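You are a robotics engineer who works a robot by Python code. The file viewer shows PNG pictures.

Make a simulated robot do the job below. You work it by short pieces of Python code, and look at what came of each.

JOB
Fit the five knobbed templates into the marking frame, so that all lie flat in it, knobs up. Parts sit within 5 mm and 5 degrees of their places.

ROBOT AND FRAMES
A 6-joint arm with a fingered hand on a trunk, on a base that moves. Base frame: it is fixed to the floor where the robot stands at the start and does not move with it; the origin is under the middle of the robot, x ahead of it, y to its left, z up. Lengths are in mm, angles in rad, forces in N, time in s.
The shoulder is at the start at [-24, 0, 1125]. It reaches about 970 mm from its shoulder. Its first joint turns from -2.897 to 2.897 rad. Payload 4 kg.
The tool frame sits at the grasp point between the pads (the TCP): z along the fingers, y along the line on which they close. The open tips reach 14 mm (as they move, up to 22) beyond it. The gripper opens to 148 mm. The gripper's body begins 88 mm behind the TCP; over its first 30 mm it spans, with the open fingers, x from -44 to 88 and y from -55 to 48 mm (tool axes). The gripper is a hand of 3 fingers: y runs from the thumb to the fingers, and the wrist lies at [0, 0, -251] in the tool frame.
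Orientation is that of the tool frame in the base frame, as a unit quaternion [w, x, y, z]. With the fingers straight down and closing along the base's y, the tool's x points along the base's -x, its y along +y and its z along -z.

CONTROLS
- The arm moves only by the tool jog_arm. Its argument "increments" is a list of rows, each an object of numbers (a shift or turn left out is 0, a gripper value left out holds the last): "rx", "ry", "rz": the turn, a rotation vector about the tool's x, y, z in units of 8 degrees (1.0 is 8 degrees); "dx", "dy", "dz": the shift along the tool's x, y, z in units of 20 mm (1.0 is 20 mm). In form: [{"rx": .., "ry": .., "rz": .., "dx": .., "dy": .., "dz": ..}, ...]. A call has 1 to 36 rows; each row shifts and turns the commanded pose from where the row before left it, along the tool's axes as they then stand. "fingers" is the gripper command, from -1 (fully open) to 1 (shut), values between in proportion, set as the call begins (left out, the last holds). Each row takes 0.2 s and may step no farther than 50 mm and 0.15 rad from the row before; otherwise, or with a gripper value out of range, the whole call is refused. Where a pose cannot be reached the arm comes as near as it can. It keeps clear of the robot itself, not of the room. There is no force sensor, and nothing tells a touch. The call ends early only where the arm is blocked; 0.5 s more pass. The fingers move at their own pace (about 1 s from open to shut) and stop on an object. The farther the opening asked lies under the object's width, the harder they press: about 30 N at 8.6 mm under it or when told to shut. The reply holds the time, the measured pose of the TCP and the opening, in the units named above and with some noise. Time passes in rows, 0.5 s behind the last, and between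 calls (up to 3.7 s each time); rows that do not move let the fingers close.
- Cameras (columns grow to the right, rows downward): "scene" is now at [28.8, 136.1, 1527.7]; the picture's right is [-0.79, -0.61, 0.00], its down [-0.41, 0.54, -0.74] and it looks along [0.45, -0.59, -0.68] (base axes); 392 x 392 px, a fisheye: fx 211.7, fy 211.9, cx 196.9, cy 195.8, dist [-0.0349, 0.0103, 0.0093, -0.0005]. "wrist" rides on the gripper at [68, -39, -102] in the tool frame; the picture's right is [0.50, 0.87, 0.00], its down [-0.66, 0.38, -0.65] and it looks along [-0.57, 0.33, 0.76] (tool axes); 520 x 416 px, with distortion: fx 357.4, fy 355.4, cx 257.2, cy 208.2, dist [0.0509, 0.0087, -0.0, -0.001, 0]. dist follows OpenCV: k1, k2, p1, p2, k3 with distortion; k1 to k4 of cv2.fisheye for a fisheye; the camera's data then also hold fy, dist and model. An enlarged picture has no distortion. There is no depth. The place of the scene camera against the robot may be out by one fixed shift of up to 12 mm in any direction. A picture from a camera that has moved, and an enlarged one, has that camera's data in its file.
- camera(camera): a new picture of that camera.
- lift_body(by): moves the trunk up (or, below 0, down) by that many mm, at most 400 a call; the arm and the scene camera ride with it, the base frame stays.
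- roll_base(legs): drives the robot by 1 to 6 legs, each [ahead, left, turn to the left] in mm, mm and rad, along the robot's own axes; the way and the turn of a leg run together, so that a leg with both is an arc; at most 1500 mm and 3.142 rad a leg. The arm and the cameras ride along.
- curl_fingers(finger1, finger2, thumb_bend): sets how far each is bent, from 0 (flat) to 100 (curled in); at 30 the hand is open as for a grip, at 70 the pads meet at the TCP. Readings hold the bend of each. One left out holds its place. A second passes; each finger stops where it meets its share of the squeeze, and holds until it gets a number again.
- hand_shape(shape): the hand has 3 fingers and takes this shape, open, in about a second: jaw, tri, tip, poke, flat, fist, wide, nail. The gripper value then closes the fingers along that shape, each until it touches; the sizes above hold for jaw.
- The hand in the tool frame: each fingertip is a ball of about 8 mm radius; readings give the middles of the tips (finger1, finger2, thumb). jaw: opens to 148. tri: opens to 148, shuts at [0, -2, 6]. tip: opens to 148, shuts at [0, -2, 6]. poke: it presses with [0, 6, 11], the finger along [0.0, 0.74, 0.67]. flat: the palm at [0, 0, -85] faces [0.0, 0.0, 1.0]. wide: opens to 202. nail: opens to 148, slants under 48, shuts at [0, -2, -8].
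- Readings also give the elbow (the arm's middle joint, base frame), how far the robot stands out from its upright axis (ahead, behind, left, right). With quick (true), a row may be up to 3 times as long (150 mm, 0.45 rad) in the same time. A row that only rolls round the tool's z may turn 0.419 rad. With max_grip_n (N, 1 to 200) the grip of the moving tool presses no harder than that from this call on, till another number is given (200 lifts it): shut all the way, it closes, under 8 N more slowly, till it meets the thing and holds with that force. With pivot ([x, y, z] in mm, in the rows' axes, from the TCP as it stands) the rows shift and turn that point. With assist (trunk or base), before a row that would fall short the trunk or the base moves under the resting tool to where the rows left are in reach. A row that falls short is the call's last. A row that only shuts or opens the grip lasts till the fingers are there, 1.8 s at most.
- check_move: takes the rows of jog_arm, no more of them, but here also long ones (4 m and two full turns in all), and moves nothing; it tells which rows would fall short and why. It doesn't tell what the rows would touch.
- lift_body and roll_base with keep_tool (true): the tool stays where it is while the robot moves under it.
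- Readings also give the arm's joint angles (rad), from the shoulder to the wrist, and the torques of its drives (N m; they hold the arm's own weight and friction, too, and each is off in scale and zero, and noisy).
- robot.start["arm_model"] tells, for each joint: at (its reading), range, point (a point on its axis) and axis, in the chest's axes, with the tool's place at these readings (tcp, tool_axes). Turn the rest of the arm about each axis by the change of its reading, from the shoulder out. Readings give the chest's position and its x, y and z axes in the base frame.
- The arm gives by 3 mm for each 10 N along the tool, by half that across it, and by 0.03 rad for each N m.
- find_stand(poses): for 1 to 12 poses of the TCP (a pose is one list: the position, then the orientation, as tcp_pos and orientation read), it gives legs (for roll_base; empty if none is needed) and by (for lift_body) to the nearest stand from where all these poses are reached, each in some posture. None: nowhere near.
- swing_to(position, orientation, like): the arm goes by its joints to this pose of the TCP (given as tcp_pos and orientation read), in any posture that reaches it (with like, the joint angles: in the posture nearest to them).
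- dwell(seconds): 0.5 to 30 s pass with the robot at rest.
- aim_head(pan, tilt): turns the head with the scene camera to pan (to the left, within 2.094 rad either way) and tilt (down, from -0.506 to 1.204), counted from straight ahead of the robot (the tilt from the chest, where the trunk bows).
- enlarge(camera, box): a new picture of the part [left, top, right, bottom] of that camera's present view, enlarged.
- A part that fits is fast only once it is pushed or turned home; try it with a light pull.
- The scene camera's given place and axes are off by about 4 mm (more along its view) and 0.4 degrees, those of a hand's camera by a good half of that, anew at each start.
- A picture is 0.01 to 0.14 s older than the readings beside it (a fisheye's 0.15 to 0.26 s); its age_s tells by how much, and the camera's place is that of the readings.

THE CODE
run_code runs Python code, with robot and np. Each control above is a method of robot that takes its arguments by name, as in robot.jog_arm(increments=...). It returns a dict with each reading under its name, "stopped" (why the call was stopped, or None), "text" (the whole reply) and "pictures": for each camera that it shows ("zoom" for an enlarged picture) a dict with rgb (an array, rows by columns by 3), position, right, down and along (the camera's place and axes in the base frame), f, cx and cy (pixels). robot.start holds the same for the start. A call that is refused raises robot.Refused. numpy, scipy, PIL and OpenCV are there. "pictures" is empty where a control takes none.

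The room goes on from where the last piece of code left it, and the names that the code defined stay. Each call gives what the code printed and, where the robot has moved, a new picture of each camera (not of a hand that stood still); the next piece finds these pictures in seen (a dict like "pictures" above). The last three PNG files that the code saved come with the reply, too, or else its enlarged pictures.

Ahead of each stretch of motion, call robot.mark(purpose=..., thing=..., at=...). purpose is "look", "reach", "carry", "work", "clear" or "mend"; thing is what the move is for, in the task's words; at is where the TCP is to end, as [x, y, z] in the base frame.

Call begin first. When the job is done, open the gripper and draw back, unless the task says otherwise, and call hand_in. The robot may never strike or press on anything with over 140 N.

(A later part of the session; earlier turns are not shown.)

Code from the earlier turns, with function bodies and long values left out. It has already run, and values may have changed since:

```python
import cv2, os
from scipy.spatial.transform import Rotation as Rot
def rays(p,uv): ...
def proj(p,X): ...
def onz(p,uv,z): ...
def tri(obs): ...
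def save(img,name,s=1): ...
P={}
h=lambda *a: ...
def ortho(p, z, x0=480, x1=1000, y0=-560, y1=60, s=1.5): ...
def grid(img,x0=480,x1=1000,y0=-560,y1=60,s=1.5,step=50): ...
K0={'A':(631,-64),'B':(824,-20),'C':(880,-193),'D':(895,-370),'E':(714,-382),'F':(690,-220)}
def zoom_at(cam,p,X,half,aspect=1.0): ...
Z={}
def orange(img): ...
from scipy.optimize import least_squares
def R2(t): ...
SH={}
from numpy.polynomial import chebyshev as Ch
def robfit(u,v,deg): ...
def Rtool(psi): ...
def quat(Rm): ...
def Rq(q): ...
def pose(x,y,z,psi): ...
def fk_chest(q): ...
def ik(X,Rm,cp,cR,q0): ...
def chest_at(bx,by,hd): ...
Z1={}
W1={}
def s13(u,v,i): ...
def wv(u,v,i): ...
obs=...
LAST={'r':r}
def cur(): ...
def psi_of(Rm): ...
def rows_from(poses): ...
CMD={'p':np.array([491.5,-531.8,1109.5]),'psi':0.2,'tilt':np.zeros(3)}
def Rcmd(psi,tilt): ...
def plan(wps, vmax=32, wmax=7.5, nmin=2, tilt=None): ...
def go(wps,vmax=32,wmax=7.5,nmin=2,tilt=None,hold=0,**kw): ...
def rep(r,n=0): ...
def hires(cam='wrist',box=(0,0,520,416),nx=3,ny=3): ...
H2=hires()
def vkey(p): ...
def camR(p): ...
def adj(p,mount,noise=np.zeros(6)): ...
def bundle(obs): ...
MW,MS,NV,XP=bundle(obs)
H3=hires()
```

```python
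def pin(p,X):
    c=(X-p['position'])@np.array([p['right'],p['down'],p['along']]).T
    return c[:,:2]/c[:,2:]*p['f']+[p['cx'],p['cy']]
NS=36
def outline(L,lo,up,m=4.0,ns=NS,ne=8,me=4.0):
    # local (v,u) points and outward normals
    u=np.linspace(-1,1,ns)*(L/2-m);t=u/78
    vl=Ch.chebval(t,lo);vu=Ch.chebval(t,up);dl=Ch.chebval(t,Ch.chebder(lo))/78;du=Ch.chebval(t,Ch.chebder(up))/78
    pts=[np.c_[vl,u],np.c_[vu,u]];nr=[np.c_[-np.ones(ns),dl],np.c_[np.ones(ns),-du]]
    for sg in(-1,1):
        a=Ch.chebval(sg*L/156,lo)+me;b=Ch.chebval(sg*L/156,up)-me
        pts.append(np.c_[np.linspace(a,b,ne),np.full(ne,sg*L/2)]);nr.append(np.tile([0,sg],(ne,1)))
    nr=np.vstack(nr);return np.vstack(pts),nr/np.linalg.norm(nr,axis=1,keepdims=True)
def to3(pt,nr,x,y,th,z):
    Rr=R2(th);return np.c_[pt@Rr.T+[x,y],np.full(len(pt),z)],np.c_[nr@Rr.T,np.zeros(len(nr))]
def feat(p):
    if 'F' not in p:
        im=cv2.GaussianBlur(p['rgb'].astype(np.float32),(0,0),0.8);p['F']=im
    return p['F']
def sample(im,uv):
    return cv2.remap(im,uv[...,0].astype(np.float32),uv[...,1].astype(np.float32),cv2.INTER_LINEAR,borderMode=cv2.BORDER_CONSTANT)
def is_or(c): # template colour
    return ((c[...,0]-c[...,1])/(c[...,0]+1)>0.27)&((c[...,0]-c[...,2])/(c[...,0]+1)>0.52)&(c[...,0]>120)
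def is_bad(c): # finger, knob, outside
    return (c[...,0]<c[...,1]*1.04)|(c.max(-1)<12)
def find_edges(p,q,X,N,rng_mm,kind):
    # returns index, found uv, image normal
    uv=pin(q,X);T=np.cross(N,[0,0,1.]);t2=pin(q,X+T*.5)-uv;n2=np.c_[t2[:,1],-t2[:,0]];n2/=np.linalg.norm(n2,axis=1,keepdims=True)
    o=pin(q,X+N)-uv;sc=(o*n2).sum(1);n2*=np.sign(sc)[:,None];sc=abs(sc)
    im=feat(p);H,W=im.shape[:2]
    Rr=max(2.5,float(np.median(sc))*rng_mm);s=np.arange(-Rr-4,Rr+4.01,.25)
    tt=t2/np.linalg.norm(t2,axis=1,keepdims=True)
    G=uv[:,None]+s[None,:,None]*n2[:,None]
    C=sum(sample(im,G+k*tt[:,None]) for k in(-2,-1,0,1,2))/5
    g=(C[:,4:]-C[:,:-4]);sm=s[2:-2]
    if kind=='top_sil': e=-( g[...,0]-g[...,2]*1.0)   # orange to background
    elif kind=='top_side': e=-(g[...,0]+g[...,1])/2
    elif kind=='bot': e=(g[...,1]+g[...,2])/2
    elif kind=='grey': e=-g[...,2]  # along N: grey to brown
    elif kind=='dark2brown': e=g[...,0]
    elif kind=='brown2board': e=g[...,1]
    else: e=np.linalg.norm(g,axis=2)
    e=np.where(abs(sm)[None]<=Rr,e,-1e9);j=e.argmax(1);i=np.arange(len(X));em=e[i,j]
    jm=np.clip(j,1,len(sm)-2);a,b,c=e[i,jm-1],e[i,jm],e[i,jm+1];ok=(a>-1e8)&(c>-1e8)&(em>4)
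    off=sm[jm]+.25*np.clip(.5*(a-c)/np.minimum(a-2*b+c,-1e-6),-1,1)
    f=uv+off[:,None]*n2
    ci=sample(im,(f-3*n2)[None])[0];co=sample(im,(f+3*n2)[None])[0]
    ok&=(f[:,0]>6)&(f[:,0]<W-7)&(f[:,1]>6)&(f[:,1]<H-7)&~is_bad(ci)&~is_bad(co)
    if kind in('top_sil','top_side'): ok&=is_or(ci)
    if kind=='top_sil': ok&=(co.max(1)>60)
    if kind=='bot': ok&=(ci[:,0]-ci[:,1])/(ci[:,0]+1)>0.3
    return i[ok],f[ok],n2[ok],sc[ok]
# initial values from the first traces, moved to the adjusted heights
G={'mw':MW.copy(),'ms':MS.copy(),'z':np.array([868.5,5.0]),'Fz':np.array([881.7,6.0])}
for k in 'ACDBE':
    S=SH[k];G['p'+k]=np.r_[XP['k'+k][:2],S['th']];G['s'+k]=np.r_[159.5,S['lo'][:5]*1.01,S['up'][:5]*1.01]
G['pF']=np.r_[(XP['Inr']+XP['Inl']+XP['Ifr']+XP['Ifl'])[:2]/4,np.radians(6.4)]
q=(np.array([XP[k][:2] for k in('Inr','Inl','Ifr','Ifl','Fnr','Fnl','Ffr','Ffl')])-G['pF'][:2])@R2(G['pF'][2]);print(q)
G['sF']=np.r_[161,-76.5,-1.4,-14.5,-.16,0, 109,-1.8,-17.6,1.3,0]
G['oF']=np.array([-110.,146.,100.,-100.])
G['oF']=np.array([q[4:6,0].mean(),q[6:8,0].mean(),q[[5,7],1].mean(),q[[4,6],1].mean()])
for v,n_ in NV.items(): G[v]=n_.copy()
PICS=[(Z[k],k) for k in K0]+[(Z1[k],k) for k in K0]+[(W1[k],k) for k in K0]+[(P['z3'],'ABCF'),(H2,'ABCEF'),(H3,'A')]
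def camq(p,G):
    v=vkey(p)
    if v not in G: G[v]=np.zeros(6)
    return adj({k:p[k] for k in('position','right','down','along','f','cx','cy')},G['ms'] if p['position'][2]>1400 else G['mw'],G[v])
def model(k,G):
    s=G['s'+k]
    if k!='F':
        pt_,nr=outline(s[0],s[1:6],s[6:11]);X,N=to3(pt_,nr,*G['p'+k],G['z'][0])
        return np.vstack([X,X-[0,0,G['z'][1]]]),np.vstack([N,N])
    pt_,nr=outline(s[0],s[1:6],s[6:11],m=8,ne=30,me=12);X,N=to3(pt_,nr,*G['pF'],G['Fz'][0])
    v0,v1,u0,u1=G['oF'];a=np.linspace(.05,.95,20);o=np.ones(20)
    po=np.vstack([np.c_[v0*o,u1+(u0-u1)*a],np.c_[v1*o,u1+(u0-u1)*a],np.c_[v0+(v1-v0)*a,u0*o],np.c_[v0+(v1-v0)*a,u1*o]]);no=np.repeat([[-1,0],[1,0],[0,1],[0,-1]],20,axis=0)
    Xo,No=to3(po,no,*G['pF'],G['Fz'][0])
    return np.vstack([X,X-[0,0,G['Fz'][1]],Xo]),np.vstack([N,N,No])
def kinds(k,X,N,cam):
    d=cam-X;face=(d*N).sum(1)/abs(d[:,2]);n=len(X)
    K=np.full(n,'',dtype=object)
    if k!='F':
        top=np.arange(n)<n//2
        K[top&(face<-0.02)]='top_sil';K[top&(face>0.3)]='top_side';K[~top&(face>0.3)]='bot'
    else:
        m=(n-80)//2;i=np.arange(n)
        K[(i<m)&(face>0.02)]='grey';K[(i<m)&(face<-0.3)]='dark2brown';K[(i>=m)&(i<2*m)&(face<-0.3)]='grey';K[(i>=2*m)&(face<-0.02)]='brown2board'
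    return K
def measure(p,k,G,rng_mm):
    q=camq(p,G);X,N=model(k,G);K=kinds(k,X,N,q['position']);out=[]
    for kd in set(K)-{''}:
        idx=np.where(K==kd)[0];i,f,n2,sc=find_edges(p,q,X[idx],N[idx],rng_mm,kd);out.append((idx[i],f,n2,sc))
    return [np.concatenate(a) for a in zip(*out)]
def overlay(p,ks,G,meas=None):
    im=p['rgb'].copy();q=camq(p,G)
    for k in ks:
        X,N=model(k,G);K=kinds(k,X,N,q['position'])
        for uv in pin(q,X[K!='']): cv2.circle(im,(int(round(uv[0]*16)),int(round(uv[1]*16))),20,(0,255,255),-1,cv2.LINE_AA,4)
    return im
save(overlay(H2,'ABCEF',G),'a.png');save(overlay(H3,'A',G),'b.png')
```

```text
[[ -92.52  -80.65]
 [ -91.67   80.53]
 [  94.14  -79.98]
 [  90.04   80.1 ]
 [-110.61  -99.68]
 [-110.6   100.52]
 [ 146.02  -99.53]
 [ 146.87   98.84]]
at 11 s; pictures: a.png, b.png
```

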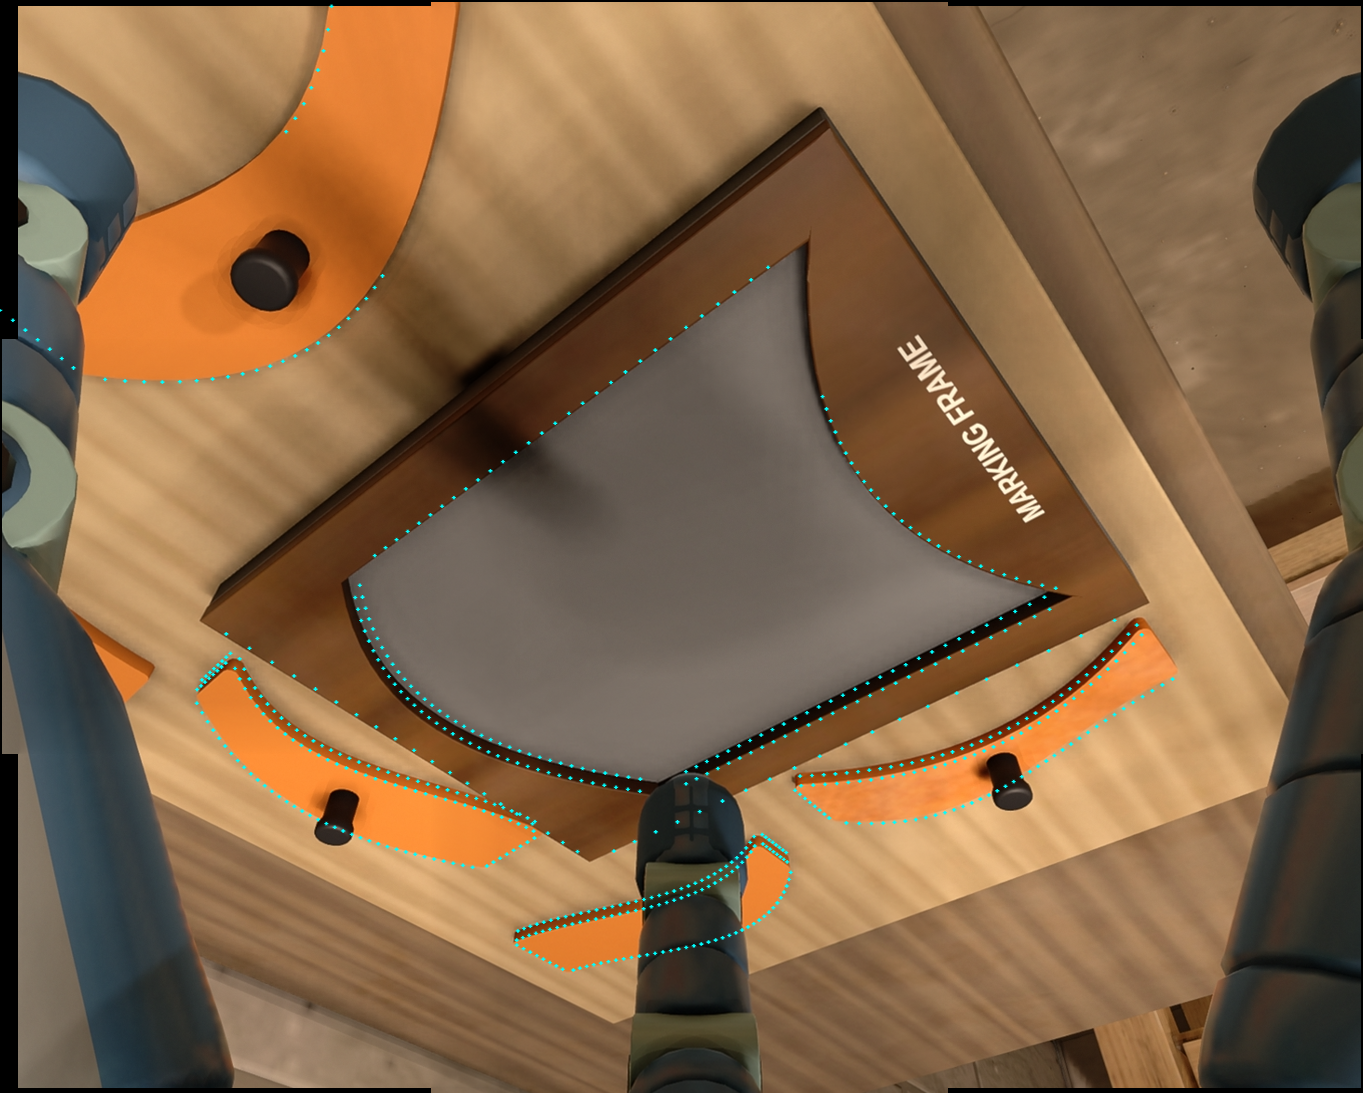

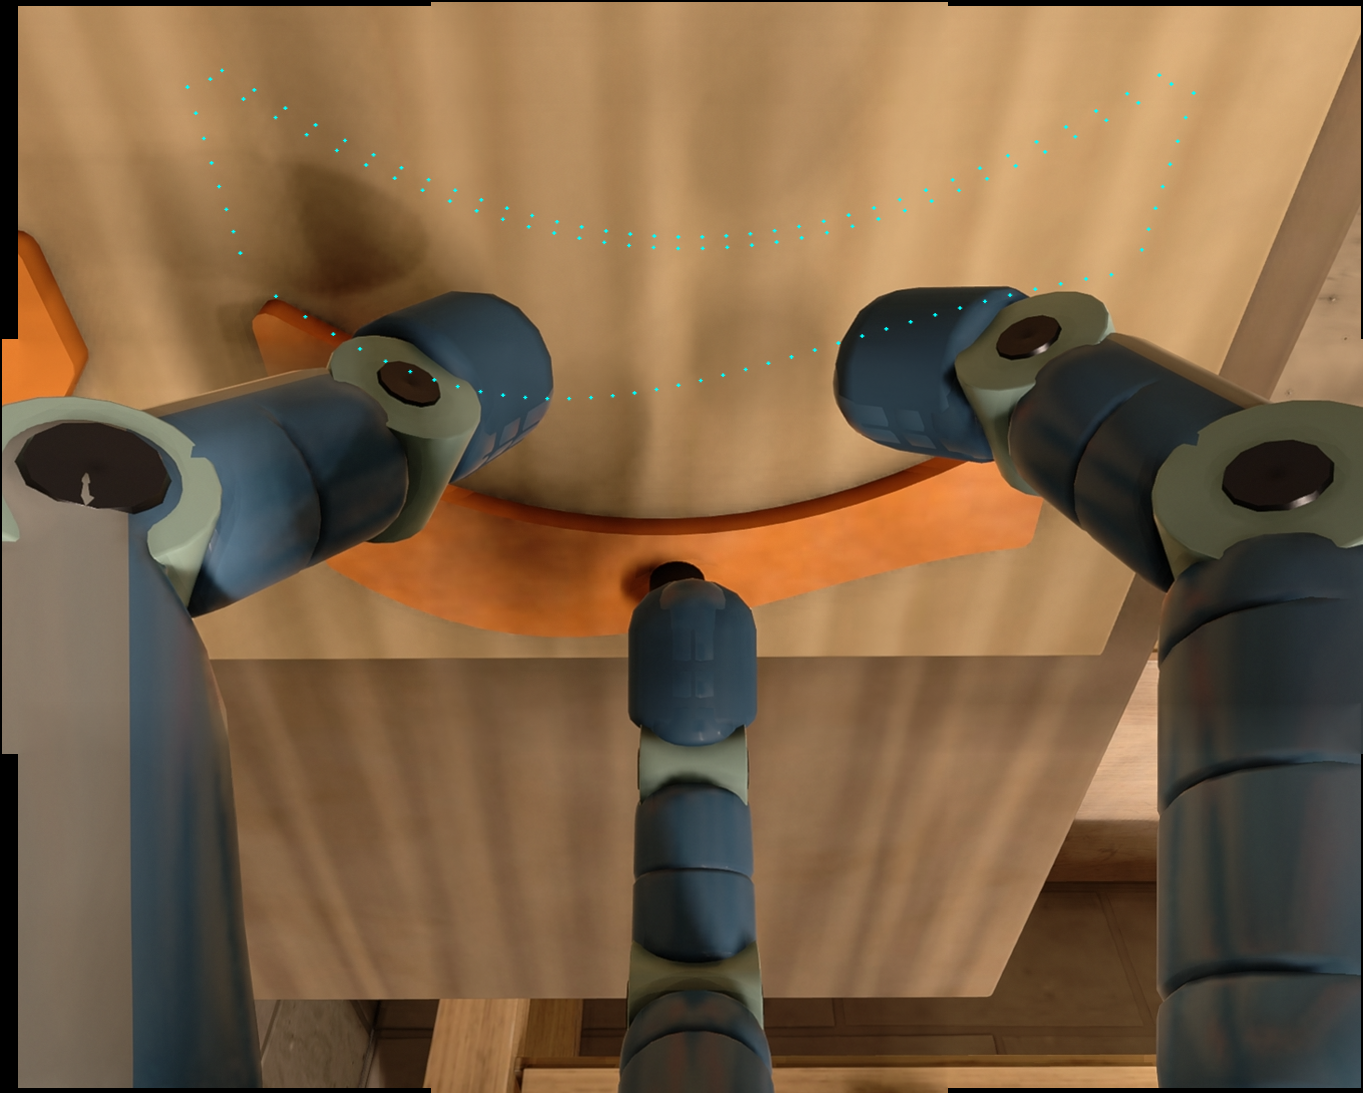

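```python
P['s3']=seen['scene']
zs=robot.enlarge(camera='scene',box=[115,165,255,305])['pictures']['zoom']
a=cv2.resize(P['s2']['rgb'][165:305,115:255],(784,784),interpolation=cv2.INTER_CUBIC)
b=cv2.resize(overlay(zs,'ABCDEF',G),(784,784),interpolation=cv2.INTER_CUBIC)
save(np.hstack([a,b]),'a.png')
save(overlay(H3,'B',G),'b.png',0.6)
print(H3['position'],H3['along'],seen['wrist']['position'],seen['wrist']['age_s'])
print(onz(camq(H3,G),[(253,322),(1032,543),(677,575)],868.5),onz(camq(H3,G),[(1102,654),(220,658)],863.5))
print(LAST['r']['text'])
```

```text
[ 656.6 -140.4 1028.5] [-0.07  0.65 -0.76] [ 656.6 -140.7 1028.5] 0.03
[[727.57 -49.54 868.5 ]
 [564.21 -12.76 868.5 ]
 [642.24   5.56 868.5 ]] [[530.33  25.67 863.5 ]
 [756.02  51.87 863.5 ]]
clock: 10.2
tcp_pos: [646.6, -61.0, 926.6]
orientation: [-0.001, -0.548, 0.837, 0.002]
gripper_width: 42.7
shape: jaw
bend: [58.0, 58.0, 58.0]
fingertips: [[25.8, 14.8, 6.0], [-26.0, 14.3, 6.4], [0.5, -30.0, 6.1]]
joint angles: [-0.51, 0.489, 0.0, 1.82, -0.094, 0.723, -2.149]
joint torques: [0.15, -25.13, 0.16, -4.16, -0.09, 0.08, -0.15]
elbow: [429.2, -200.6, 1408.7]
joints allow a turn about the tool's z of: [5.061, -0.873]
trunk travel left (down, up): [-275.0, 42.0]
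robot x, y, heading: [230.9, -300.6, 0.006]
stands out: [482.0, 278.0, 351.0, 260.0]
chest position: [179.7, -301.5, 1129.0]
chest axes: [[0.9912, 0.0032, -0.1322], [-0.0033, 1.0, 0.0], [0.1322, 0.0004, 0.9912]]
head pan, tilt: [-0.251, 0.85]
at 11 s; pictures: a.png, b.png
```

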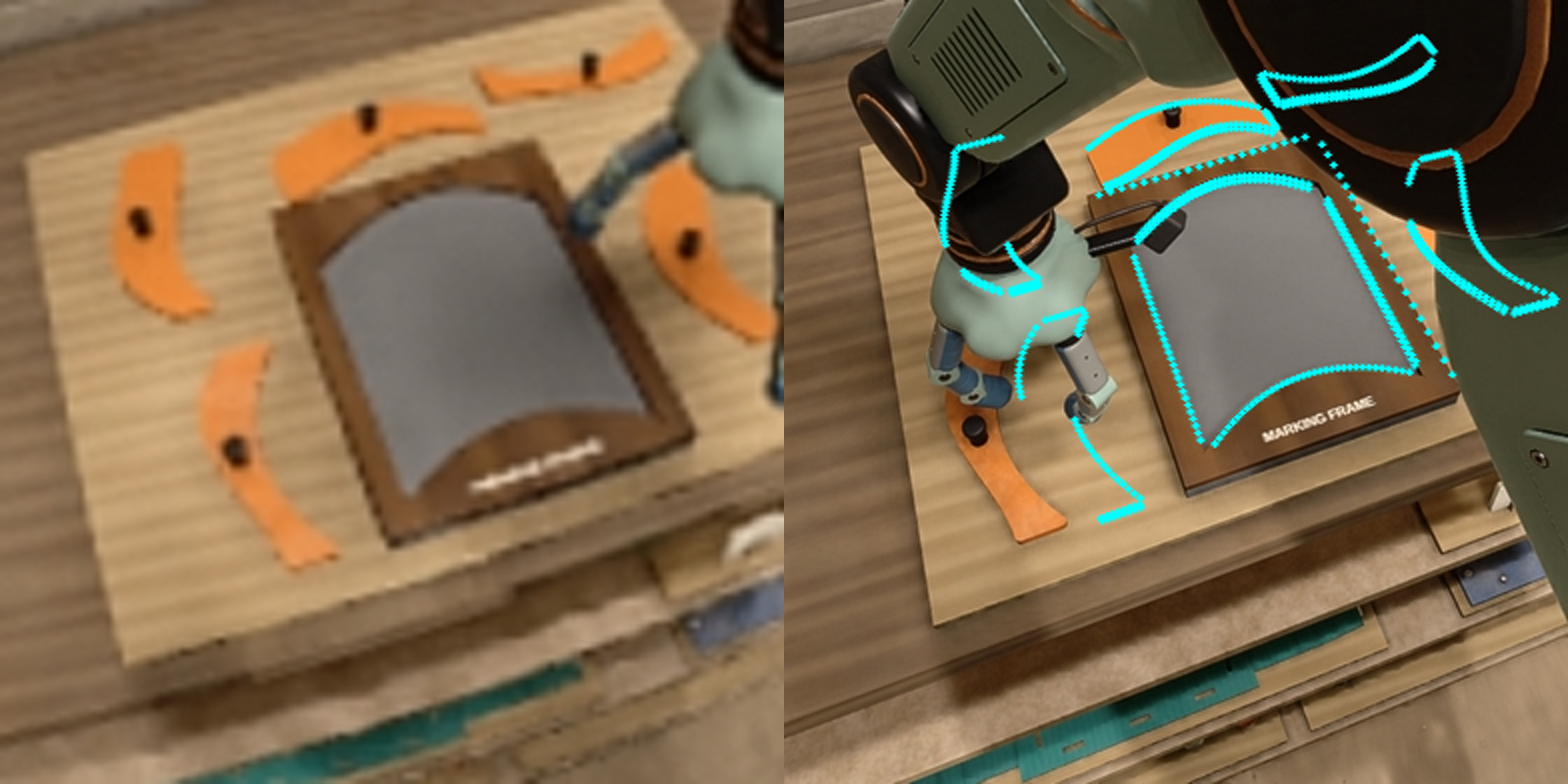

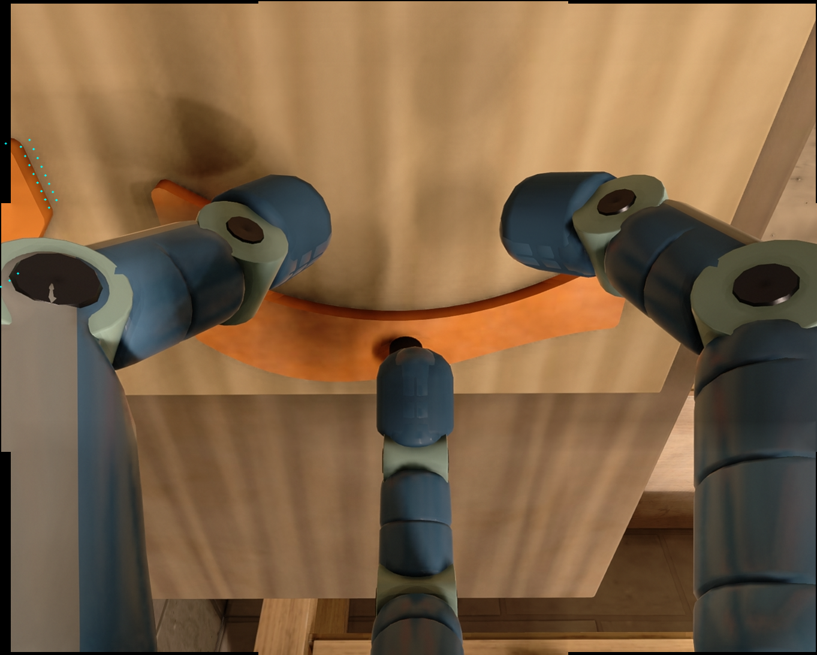

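```python
def model(k,G):
    s=G['s'+k[0]]
    if k[0]!='F':
        pp=G['p'+k]
        pt_,nr=outline(s[0],s[1:6],s[6:11])
        if len(pp)==3:
            X,N=to3(pt_,nr,*pp,G['z'][0] if len(k)<2 or k[1]!='i' else G['Fz'][0]-G['Fz'][1]+G['z'][1]);dz=np.array([0,0,G['z'][1]])
        else:
            Rm=Rot.from_rotvec([pp[4],pp[5],0]).as_matrix()@Rot.from_euler('z',pp[2]).as_matrix()
            X=np.c_[pt_,np.zeros(len(pt_))]@Rm.T+[pp[0],pp[1],pp[3]];N=np.c_[nr,np.zeros(len(nr))]@Rm.T;dz=Rm[:,2]*G['z'][1]
        return np.vstack([X,X-dz]),np.vstack([N,N])
    pp=G['p'+k]
    pt_,nr=outline(s[0],s[1:6],s[6:11],m=8,ne=30,me=12);X,N=to3(pt_,nr,*pp,G['Fz'][0])
    v0,v1,u0,u1=G['oF'];a=np.linspace(.05,.95,20);o=np.ones(20)
    po=np.vstack([np.c_[v0*o,u1+(u0-u1)*a],np.c_[v1*o,u1+(u0-u1)*a],np.c_[v0+(v1-v0)*a,u0*o],np.c_[v0+(v1-v0)*a,u1*o]]);no=np.repeat([[-1,0],[1,0],[0,1],[0,-1]],20,axis=0)
    Xo,No=to3(po,no,*pp,G['Fz'][0])
    return np.vstack([X,X-[0,0,G['Fz'][1]],Xo]),np.vstack([N,N,No])
def sig(key):
    if key=='mw':return np.array([2,2,2.5,3,3,3.]),0
    if key=='ms':return np.array([7,7,8,5,5,5.]),0
    if isinstance(key,tuple):return np.array([.6,.6,.6,2.5,2.5,2.5]),0
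    if key[0]=='s':return np.array([20,3,20,20,20,1,3,20,20,20,1.]),1
    if key[0]=='p':return np.array([30,30,.5,30,.3,.3])[:len(G[key])],1
    return np.full(len(G[key]),20.),1
def fit(pics,free,rngs=(4,2.5,1.5,1.0),extra=None,verbose=True,spx=1.0):
    for p,ks in pics: camq(p,G)
    for rg in rngs:
        M=[(p,k,*measure(p,k,G,rg)) for p,ks in pics for k in ks]
        M=[m for m in M if len(m[2])]
        sizes=[len(G[k]) for k in free];cut=np.cumsum(sizes)[:-1]
        x0=np.concatenate([G[k] for k in free]);S=np.concatenate([sig(k)[0] for k in free]);c0=np.concatenate([G[k]*sig(k)[1] for k in free])
        def res(x):
            g=dict(G);g.update(zip(free,np.split(x,cut)))
            mod={};cq={};out=[]
            for p,k,i,f,n2,sc in M:
                if k not in mod:mod[k]=model(k,g)[0]
                if id(p) not in cq:cq[id(p)]=camq(p,g)
                out.append(((pin(cq[id(p)],mod[k][i])-f)*n2).sum(1)/spx)
            if extra: out.append(extra(g))
            return np.concatenate(out)
        x=x0.copy()
        for it in range(4):
            r0=res(x)
            if it in(0,2): J=np.array([(res(x+1e-4*e)-r0)/1e-4 for e in np.eye(len(x))]).T
            w=1/(1+(r0/max(0.6,rg*0.5))**2)
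            A=(J*w[:,None]).T@J+np.diag(1/S**2);x=x-np.linalg.solve(A,(J*w[:,None]).T@r0+(x-c0)/S**2)
        G.update(zip(free,np.split(x,cut)));r0=res(x)
    C=dict(zip(free,np.split(np.sqrt(np.diag(np.linalg.inv(A))),cut)))
    if verbose:
        print('n',len(r0),'median abs',np.median(abs(r0)),'outliers',np.mean(abs(r0)>2))
        for k in free:
            v=G[k].copy();c=C[k].copy()
            if k[0]=='p': 
                for j in (2,4,5):
                    if j<len(v): v[j]=np.degrees(v[j]);c[j]=np.degrees(c[j])
            print(k if not isinstance(k,tuple) else np.array(k),v,'+-',c if k[0]!='s' else '')
    return M
G['pA2']=np.array([641.5,9.5,np.radians(96.5)])
ZA2=zoom_at('scene',P['s3'],[641,9,870],32.5);ZF3=zoom_at('scene',P['s3'],[690,-215,880],42)
PICS=[(Z[k],[k]) for k in K0]+[(Z1[k],[k]) for k in K0]+[(W1[k],[k]) for k in K0]+[(P['z3'],list('ABCF')),(H2,list('ABCEF'))]
fit(PICS,['p'+k for k in 'ABCDEF']+['s'+k for k in 'ABCDEF']+['oF'],rngs=(5,3),verbose=False)
fit([(H3,['A2']),(ZA2,['A2'])],['pA2'],rngs=(8,5,3))
PICS+=[(H3,['A2','B']),(ZA2,['A2']),(ZF3,['F'])]
def allfree(pics):
    ks=sorted({k for _,kk in pics for k in kk})
    return ['mw','ms','z','Fz','oF']+['p'+k for k in ks]+sorted({'s'+k[0] for k in ks})+sorted({vkey(p) for p,_ in pics})
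M=fit(PICS,allfree(PICS),rngs=(3,2,1.2,1))
save(overlay(H2,'ABCEF',G),'a.png');save(overlay(H3,['A2','B'],G),'b.png')
```

```text
n 85 median abs 0.5905723462683486 outliers 0.10588235294117647
pA2 [641.93   5.49  98.41] +- [0.12 0.05 0.08]
n 3606 median abs 0.08945915606603613 outliers 0.0011092623405435386
mw [ 1.29  0.29 -1.15  1.81 -1.42  2.09] +- [1.26 1.59 1.82 1.33 1.6  1.64]
ms [-1.25  3.47  5.85  0.59 -7.05 -0.79] +- [1.25 1.85 2.06 1.65 1.99 1.82]
z [868.05   5.83] +- [2.13 0.04]
Fz [880.83   6.54] +- [2.12 0.07]
oF [-109.02  146.57  100.13  -99.97] +- [20.    2.12  0.22  0.24]
pA [645.92 -59.81  96.35] +- [1.3  2.28 0.55]
pA2 [639.85   5.99  98.31] +- [1.25 2.52 0.58]
pB [839.48 -14.13  96.66] +- [1.6  2.36 0.42]
pC [ 897.28 -191.36   10.19] +- [2.71 1.29 0.56]
pD [ 913.06 -367.65  190.39] +- [2.76 1.5  0.91]
pE [ 729.11 -380.67   93.2 ] +- [1.55 2.43 0.64]
pF [ 692.03 -221.83    6.35] +- [2.53 1.06 0.1 ]
sA [159.25 -26.51  -0.2  -14.12  -0.02   0.05   5.55  -5.63 -10.41   4.64   0.01] +- 
sB [159.19 -31.65   6.76  -7.49  -3.69   0.06  10.76  -0.16 -13.39  -4.66   0.02] +- 
sC [159.21 -29.94  -5.64 -10.29   4.59   0.08  10.34   6.64 -14.35   0.93   0.01] +- 
sD [159.46 -24.57   6.22 -14.09   0.87   0.12   4.25   5.92  -7.59  -3.76  -0.05] +- 
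sE [159.18 -34.25  -0.29 -13.2   -4.6    0.06   6.    -3.49 -17.19   1.41  -0.01] +- 
sF [160.61 -78.08   0.03 -14.27   0.04   0.01 110.56  -3.63 -17.03   1.33  -0.01] +- 
[  28.8  136.1 1527.7] [ 0.05  0.32 -0.3   0.21  0.04  1.73] +- [0.54 0.55 0.53 1.52 1.5  1.46]
[ 189.3 -270.2 1212.3] [-0.33 -0.19 -0.27 -2.17  1.07 -1.26] +- [0.49 0.52 0.47 1.4  1.32 1.42]
[ 289.4 -113.5 1517.9] [ 0.17 -0.37  0.08  0.47 -0.56 -0.78] +- [0.49 0.54 0.5  1.49 1.48 1.46]
[ 289.5 -113.4 1517.9] [0.02 0.09 0.16 0.33 0.02 0.38] +- [0.51 0.56 0.54 1.6  1.51 1.58]
[ 422.8 -571.7 1211.7] [ 0.29 -0.1  -0.15  1.35 -0.41 -0.52] +- [0.49 0.51 0.41 1.3  1.3  1.37]
[ 584.  -412.9 1111.6] [-0.12  0.29  0.6   0.72 -0.07 -0.61] +- [0.4  0.48 0.37 1.32 1.31 1.38]
[ 656.6 -140.4 1028.5] [-0.09 -0.04 -0.11 -0.95  0.15  0.66] +- [0.54 0.6  0.45 2.13 2.2  2.39]
at 11 s; pictures: a.png, b.png
```

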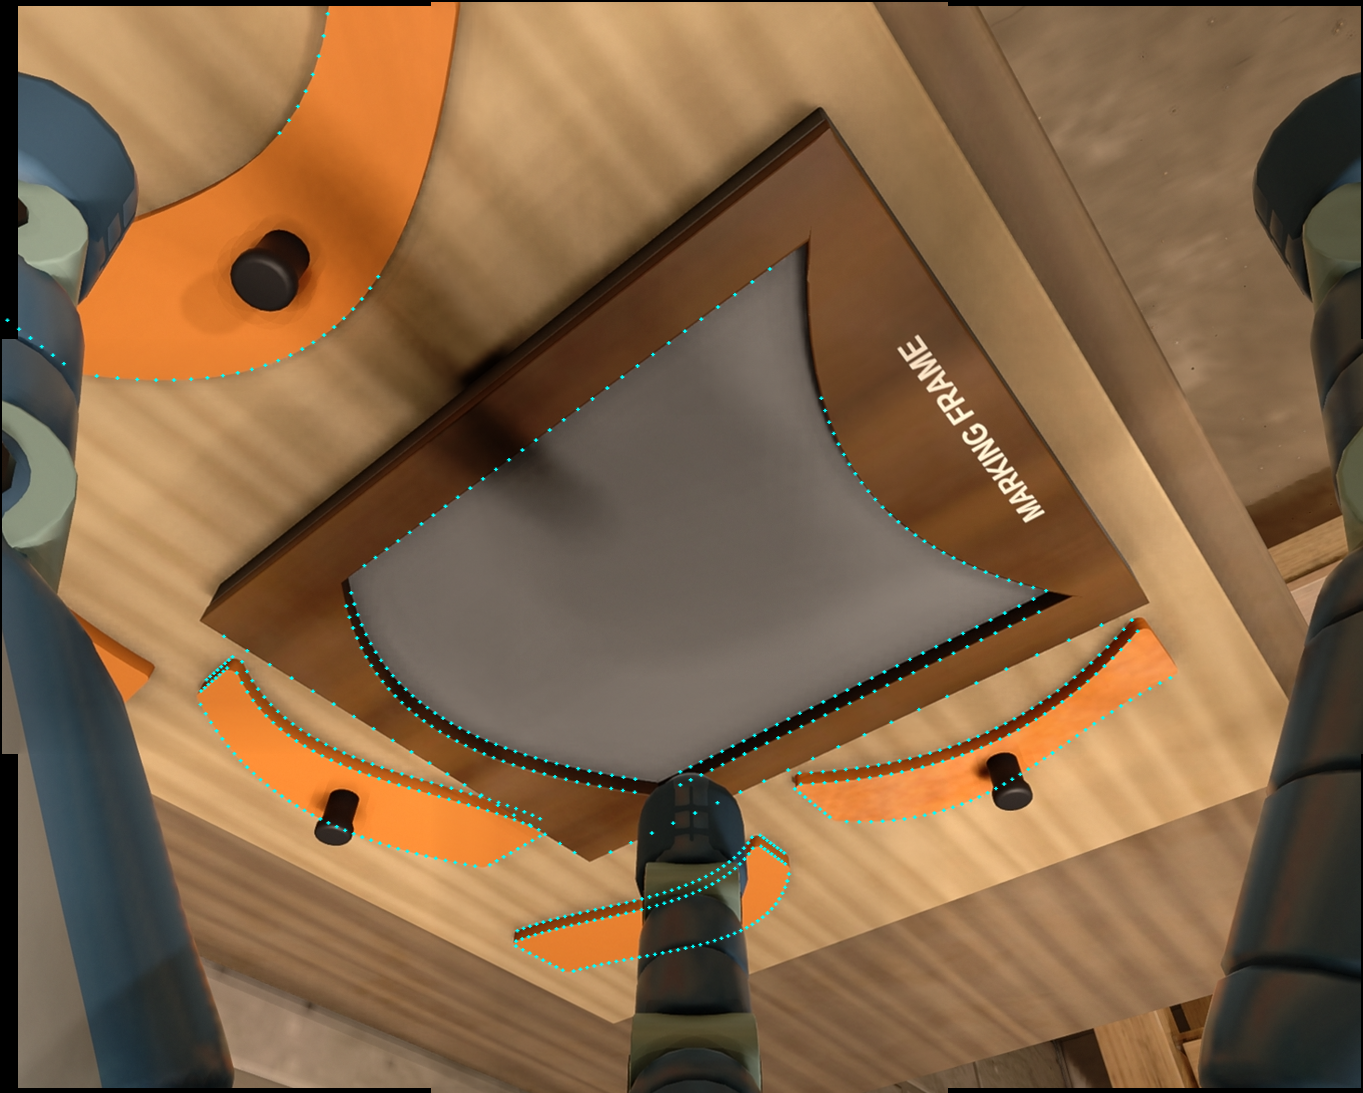

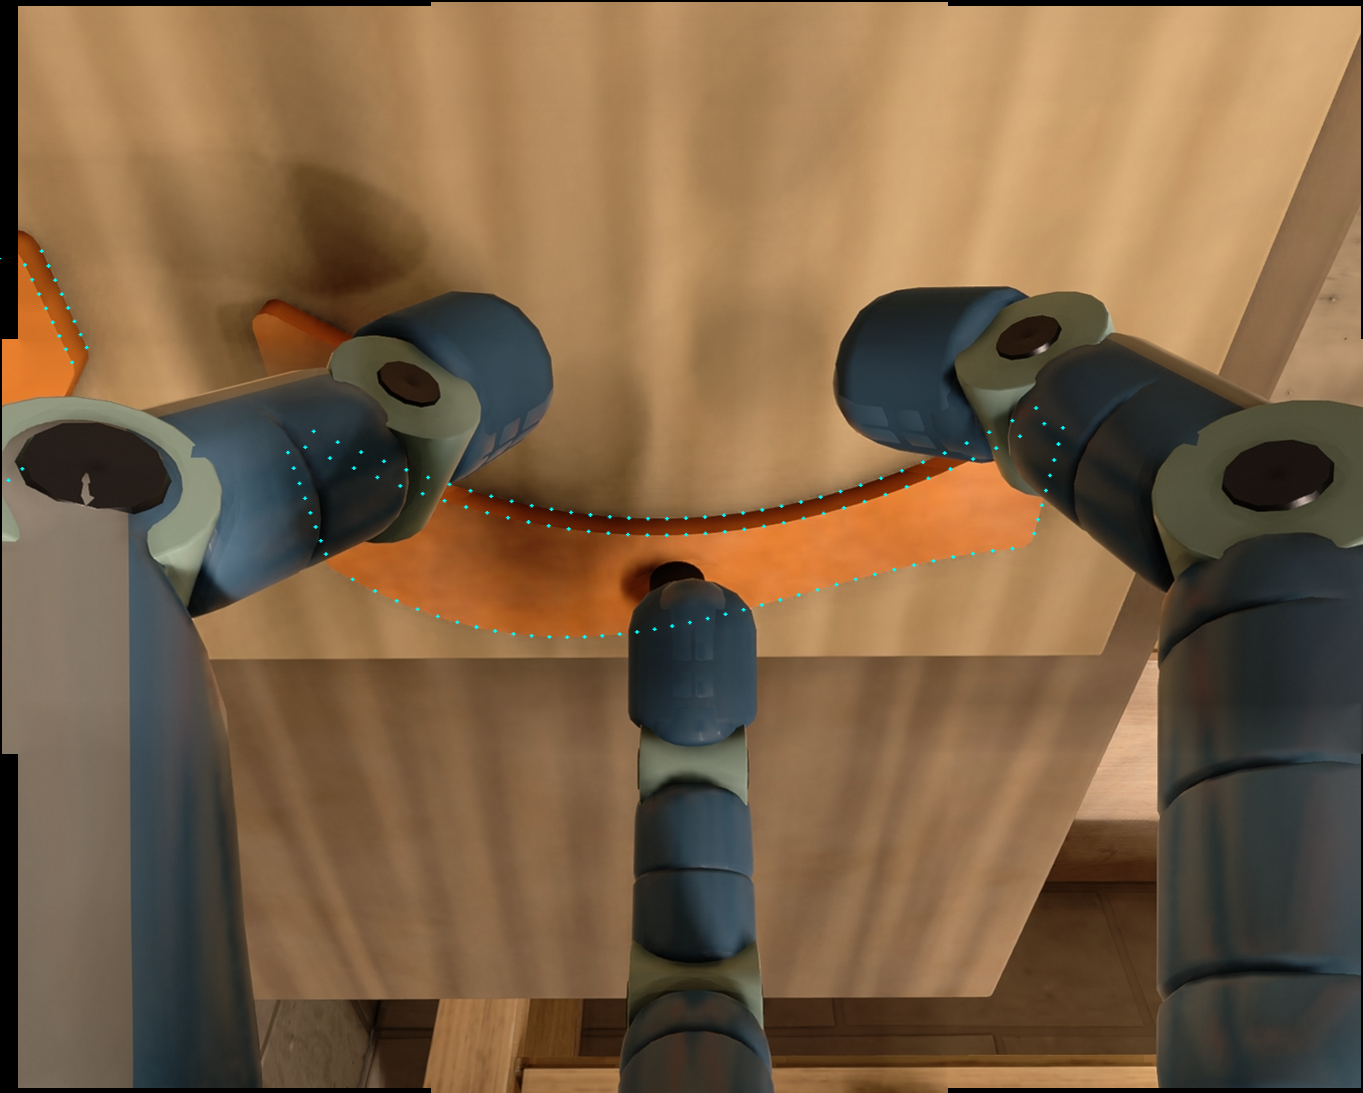

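```python
def loc(X,pp): return (np.asarray(X)[...,:2]-pp[:2])@R2(pp[2])
def glob(vu,pp): return np.asarray(vu)@R2(pp[2]).T+pp[:2]
KN={}
for k in 'ACDBE':
    X,e=tri([(camq(p,G),uv) for p,uv in obs['k'+k]]);KN[k]=loc(X,G['p'+k]);print(k,X,np.array(e),KN[k])
def knob_overlay(p,X0,rs=6,rh=7.5,hh=19,hs=14,s=3):
    q=camq(p,G);im=cv2.resize(p['rgb'],None,fx=s,fy=s,interpolation=cv2.INTER_CUBIC);a=np.linspace(0,2*np.pi,24,endpoint=False)
    for r_,z_ in((rs,0),(rh,hs),(rh,hh)):
        for uv in (pin(q,X0+np.c_[r_*np.cos(a),r_*np.sin(a),np.full(24,z_)])+.5)*s-.5: cv2.circle(im,(int(uv[0]),int(uv[1])),1,(0,255,255),-1)
    c=((pin(q,X0[None]+[0,0,9])[0])*s).astype(int);return cv2.getRectSubPix(im,(360,360),(float(c[0]),float(c[1])))
t=[knob_overlay(p,np.r_[glob(KN[k[0]],G['p'+k]),G['z'][0]]) for p,k in((H2,'E'),(H2,'A'),(H2,'C'),(W1['E'],'E'),(W1['D'],'D'),(W1['B'],'B'),(ZA2,'A2'),(H3,'A2'))]
save(np.vstack([np.hstack(t[:4]),np.hstack(t[4:])]),'a.png')
def dense(k,n=200):
    s=G['s'+k];return outline(s[0],s[1:6],s[6:11],m=2.5,ns=n,ne=20,me=2.5)
def layout():
    u=np.linspace(-77,77,80)/78;prev=Ch.chebval(u,G['sF'][1:6]);V={};v=0
    for k in 'ACDBE':
        d=prev-Ch.chebval(u,G['s'+k][1:6]);print(k,'mismatch',np.polyfit(u,d,1)[0].round(2),np.std(d).round(2));V[k]=d.mean();prev=Ch.chebval(u,G['s'+k][6:11])+V[k]
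    d=Ch.chebval(u,G['sF'][6:11])-prev;print('slack',d.mean(),d.std());g=d.mean()/6
    return {k:V[k]+g*(i+1) for i,k in enumerate('ACDBE')}
VN=layout();print(VN)
for k in VN:print(k,glob([VN[k],0]+KN[k],G['pF']))
```

```text
A [646.02 -58.12 885.  ] [0.97 0.55 0.27 1.19 0.63] [ 1.67 -0.29]
C [ 899.85 -190.95  885.92] [0.49 0.77 0.97 0.49 0.21] [ 2.6  -0.06]
D [ 912.08 -367.48  887.  ] [0.12 0.25 0.26] [ 0.93 -0.34]
B [838.94 -14.3  886.42] [0.46 0.4  0.12 0.86] [-0.11  0.56]
E [ 729.19 -379.48  886.1 ] [0.06 0.38 0.48 0.87] [ 1.18 -0.15]
A mismatch 0.19 0.14
C mismatch -0.02 0.07
D mismatch 0.39 0.26
B mismatch -0.8 0.47
E mismatch 0.17 0.15
slack 4.473279911867694 0.11958695114835101
{'A': np.float64(-50.77147913138893), 'C': np.float64(-14.490373006351033), 'D': np.float64(21.260196087028064), 'B': np.float64(57.94965236358097), 'E': np.float64(103.7623018018406)}
A [ 643.26 -227.54]
C [ 680.22 -223.2 ]
D [ 714.13 -219.72]
B [ 749.46 -214.88]
E [ 796.35 -210.38]
at 11 s; pictures: a.png
```

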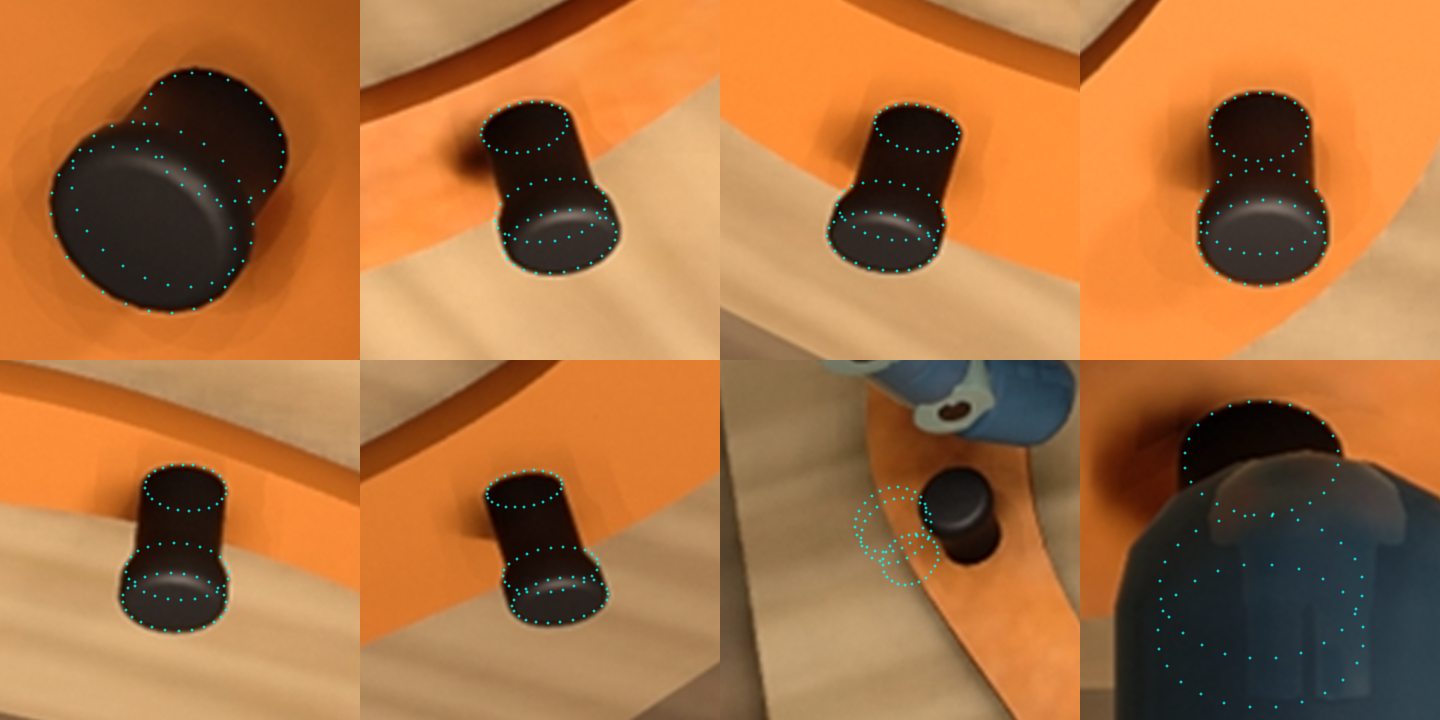

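```python
r=robot.dwell(seconds=0.5);LAST['r']=r;rep(r)
H3b=hires();ZA3=zoom_at('scene',P['s3'],[641,9,870],32.5)
save(overlay(H3b,['A2','B'],G),'a.png',0.7);save(overlay(ZA3,['A2'],G),'b.png',2)
```

```text
rows 0 stopped None | tcp [646.5 -61.5 926.8] psi 66.33 zaxis [-2.19  3.35] | cmd [647. -61. 925.] 66.2 | w 42.6 q [-0.508, 0.487, 0.0, 1.822, -0.093, 0.719, -2.15] trunk [-275.0, 42.0]
   tips [[25.8, 14.8, 6.0], [-26.0, 14.3, 6.4], [0.5, -30.0, 6.1]] torq [-0.22, -24.76, 0.11, -4.31, -0.16, 0.1, -0.06]
at 11 s; pictures: scene, wrist, a.png, b.png
```

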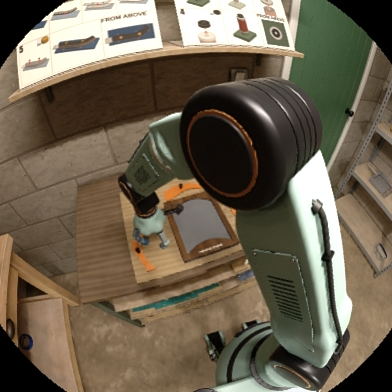

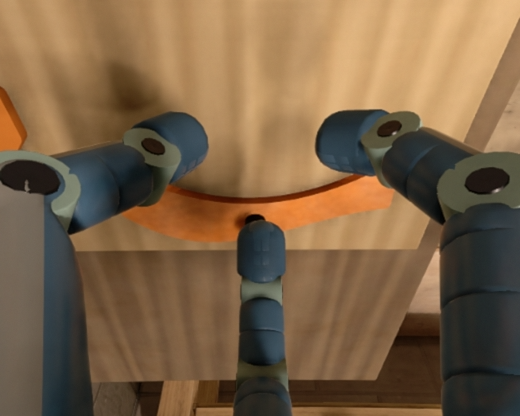

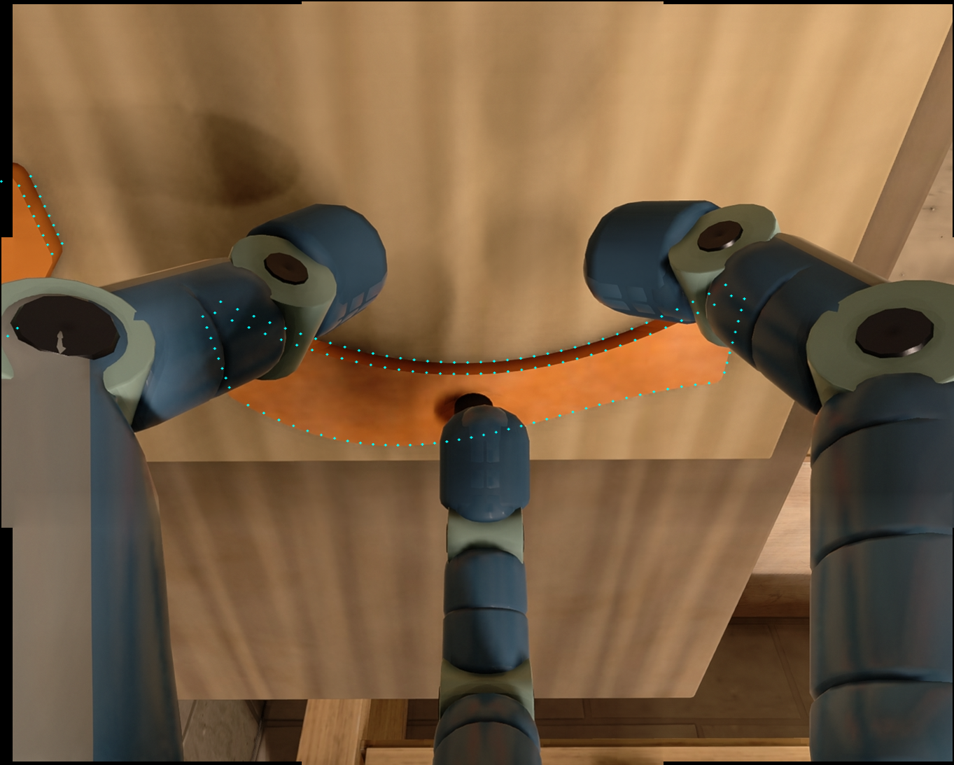

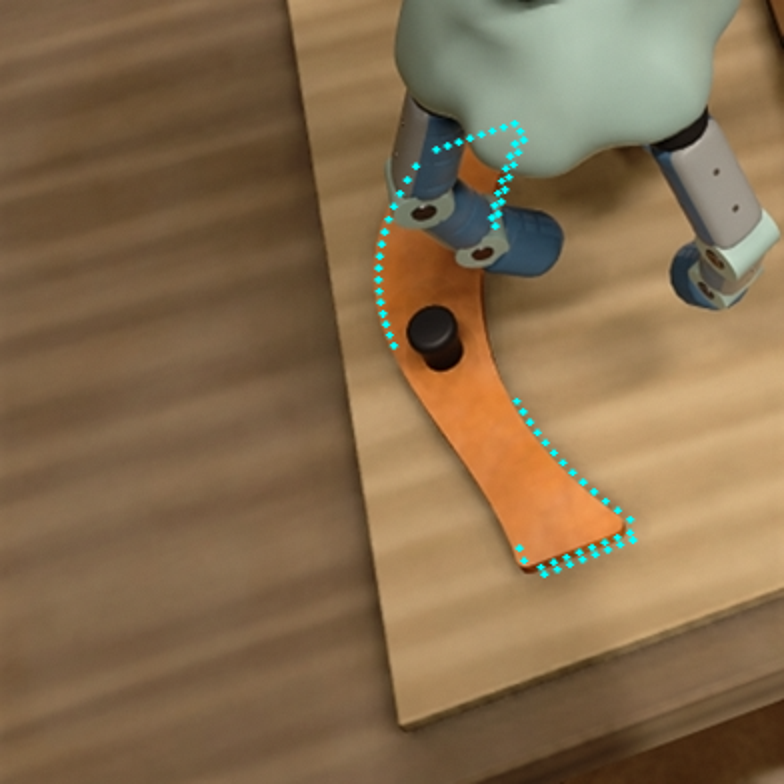

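```python
PICS=[a for a in PICS if a[0] is not H3 and a[0] is not ZA2 and a[0] is not ZF3]
ZF3=zoom_at('scene',P['s3'],[690,-215,880],42)
PICS+=[(H3b,['A2','B']),(ZA3,['A2']),(ZF3,['F'])]
M=fit(PICS,allfree(PICS),rngs=(3,2,1.2,1),verbose=False)
for k in('mw','ms','z','Fz','pA2','pF'):print(k,G[k])
kx,ky=glob(KN['A'],G['pA2']);ps=np.degrees(G['pA2'][2])-30;print(kx,ky,ps)
robot.mark(purpose='reach',thing='knobbed template (near left), at its new spot',at=[float(kx),float(ky),886])
r=go([[kx+1,ky-10,917,ps],[kx,ky,902,ps],[kx,ky,885.5,ps]],vmax=18)
H4=hires();save(overlay(H4,['A2'],G),'a.png')
```

```text
mw [-0.04  0.78 -0.03  1.77 -1.29  2.33]
ms [-1.65  3.31  7.91  1.11 -6.84 -1.4 ]
z [867.96   5.83]
Fz [880.77   6.53]
pA2 [641.99   6.98   1.72]
pF [ 693.03 -222.31    0.11]
642.0316543497738 8.67192312199014 68.28097044765437
rows 7 stopped None | tcp [641.6   7.1 885.4] psi 68.40 zaxis [-2.78  0.53] | cmd [642.03   8.67 885.5 ] 68.28 | w 42.9 q [-0.621, 0.635, 0.0, 1.695, -0.117, 0.71, -2.056] trunk [-275.0, 42.0]
   tips [[25.8, 14.8, 6.0], [-26.0, 14.3, 6.4], [0.5, -30.0, 6.1]] torq [-0.02, -27.84, -0.21, -3.98, -0.12, 0.06, -0.1]
at 13 s; pictures: scene, wrist, a.png
```

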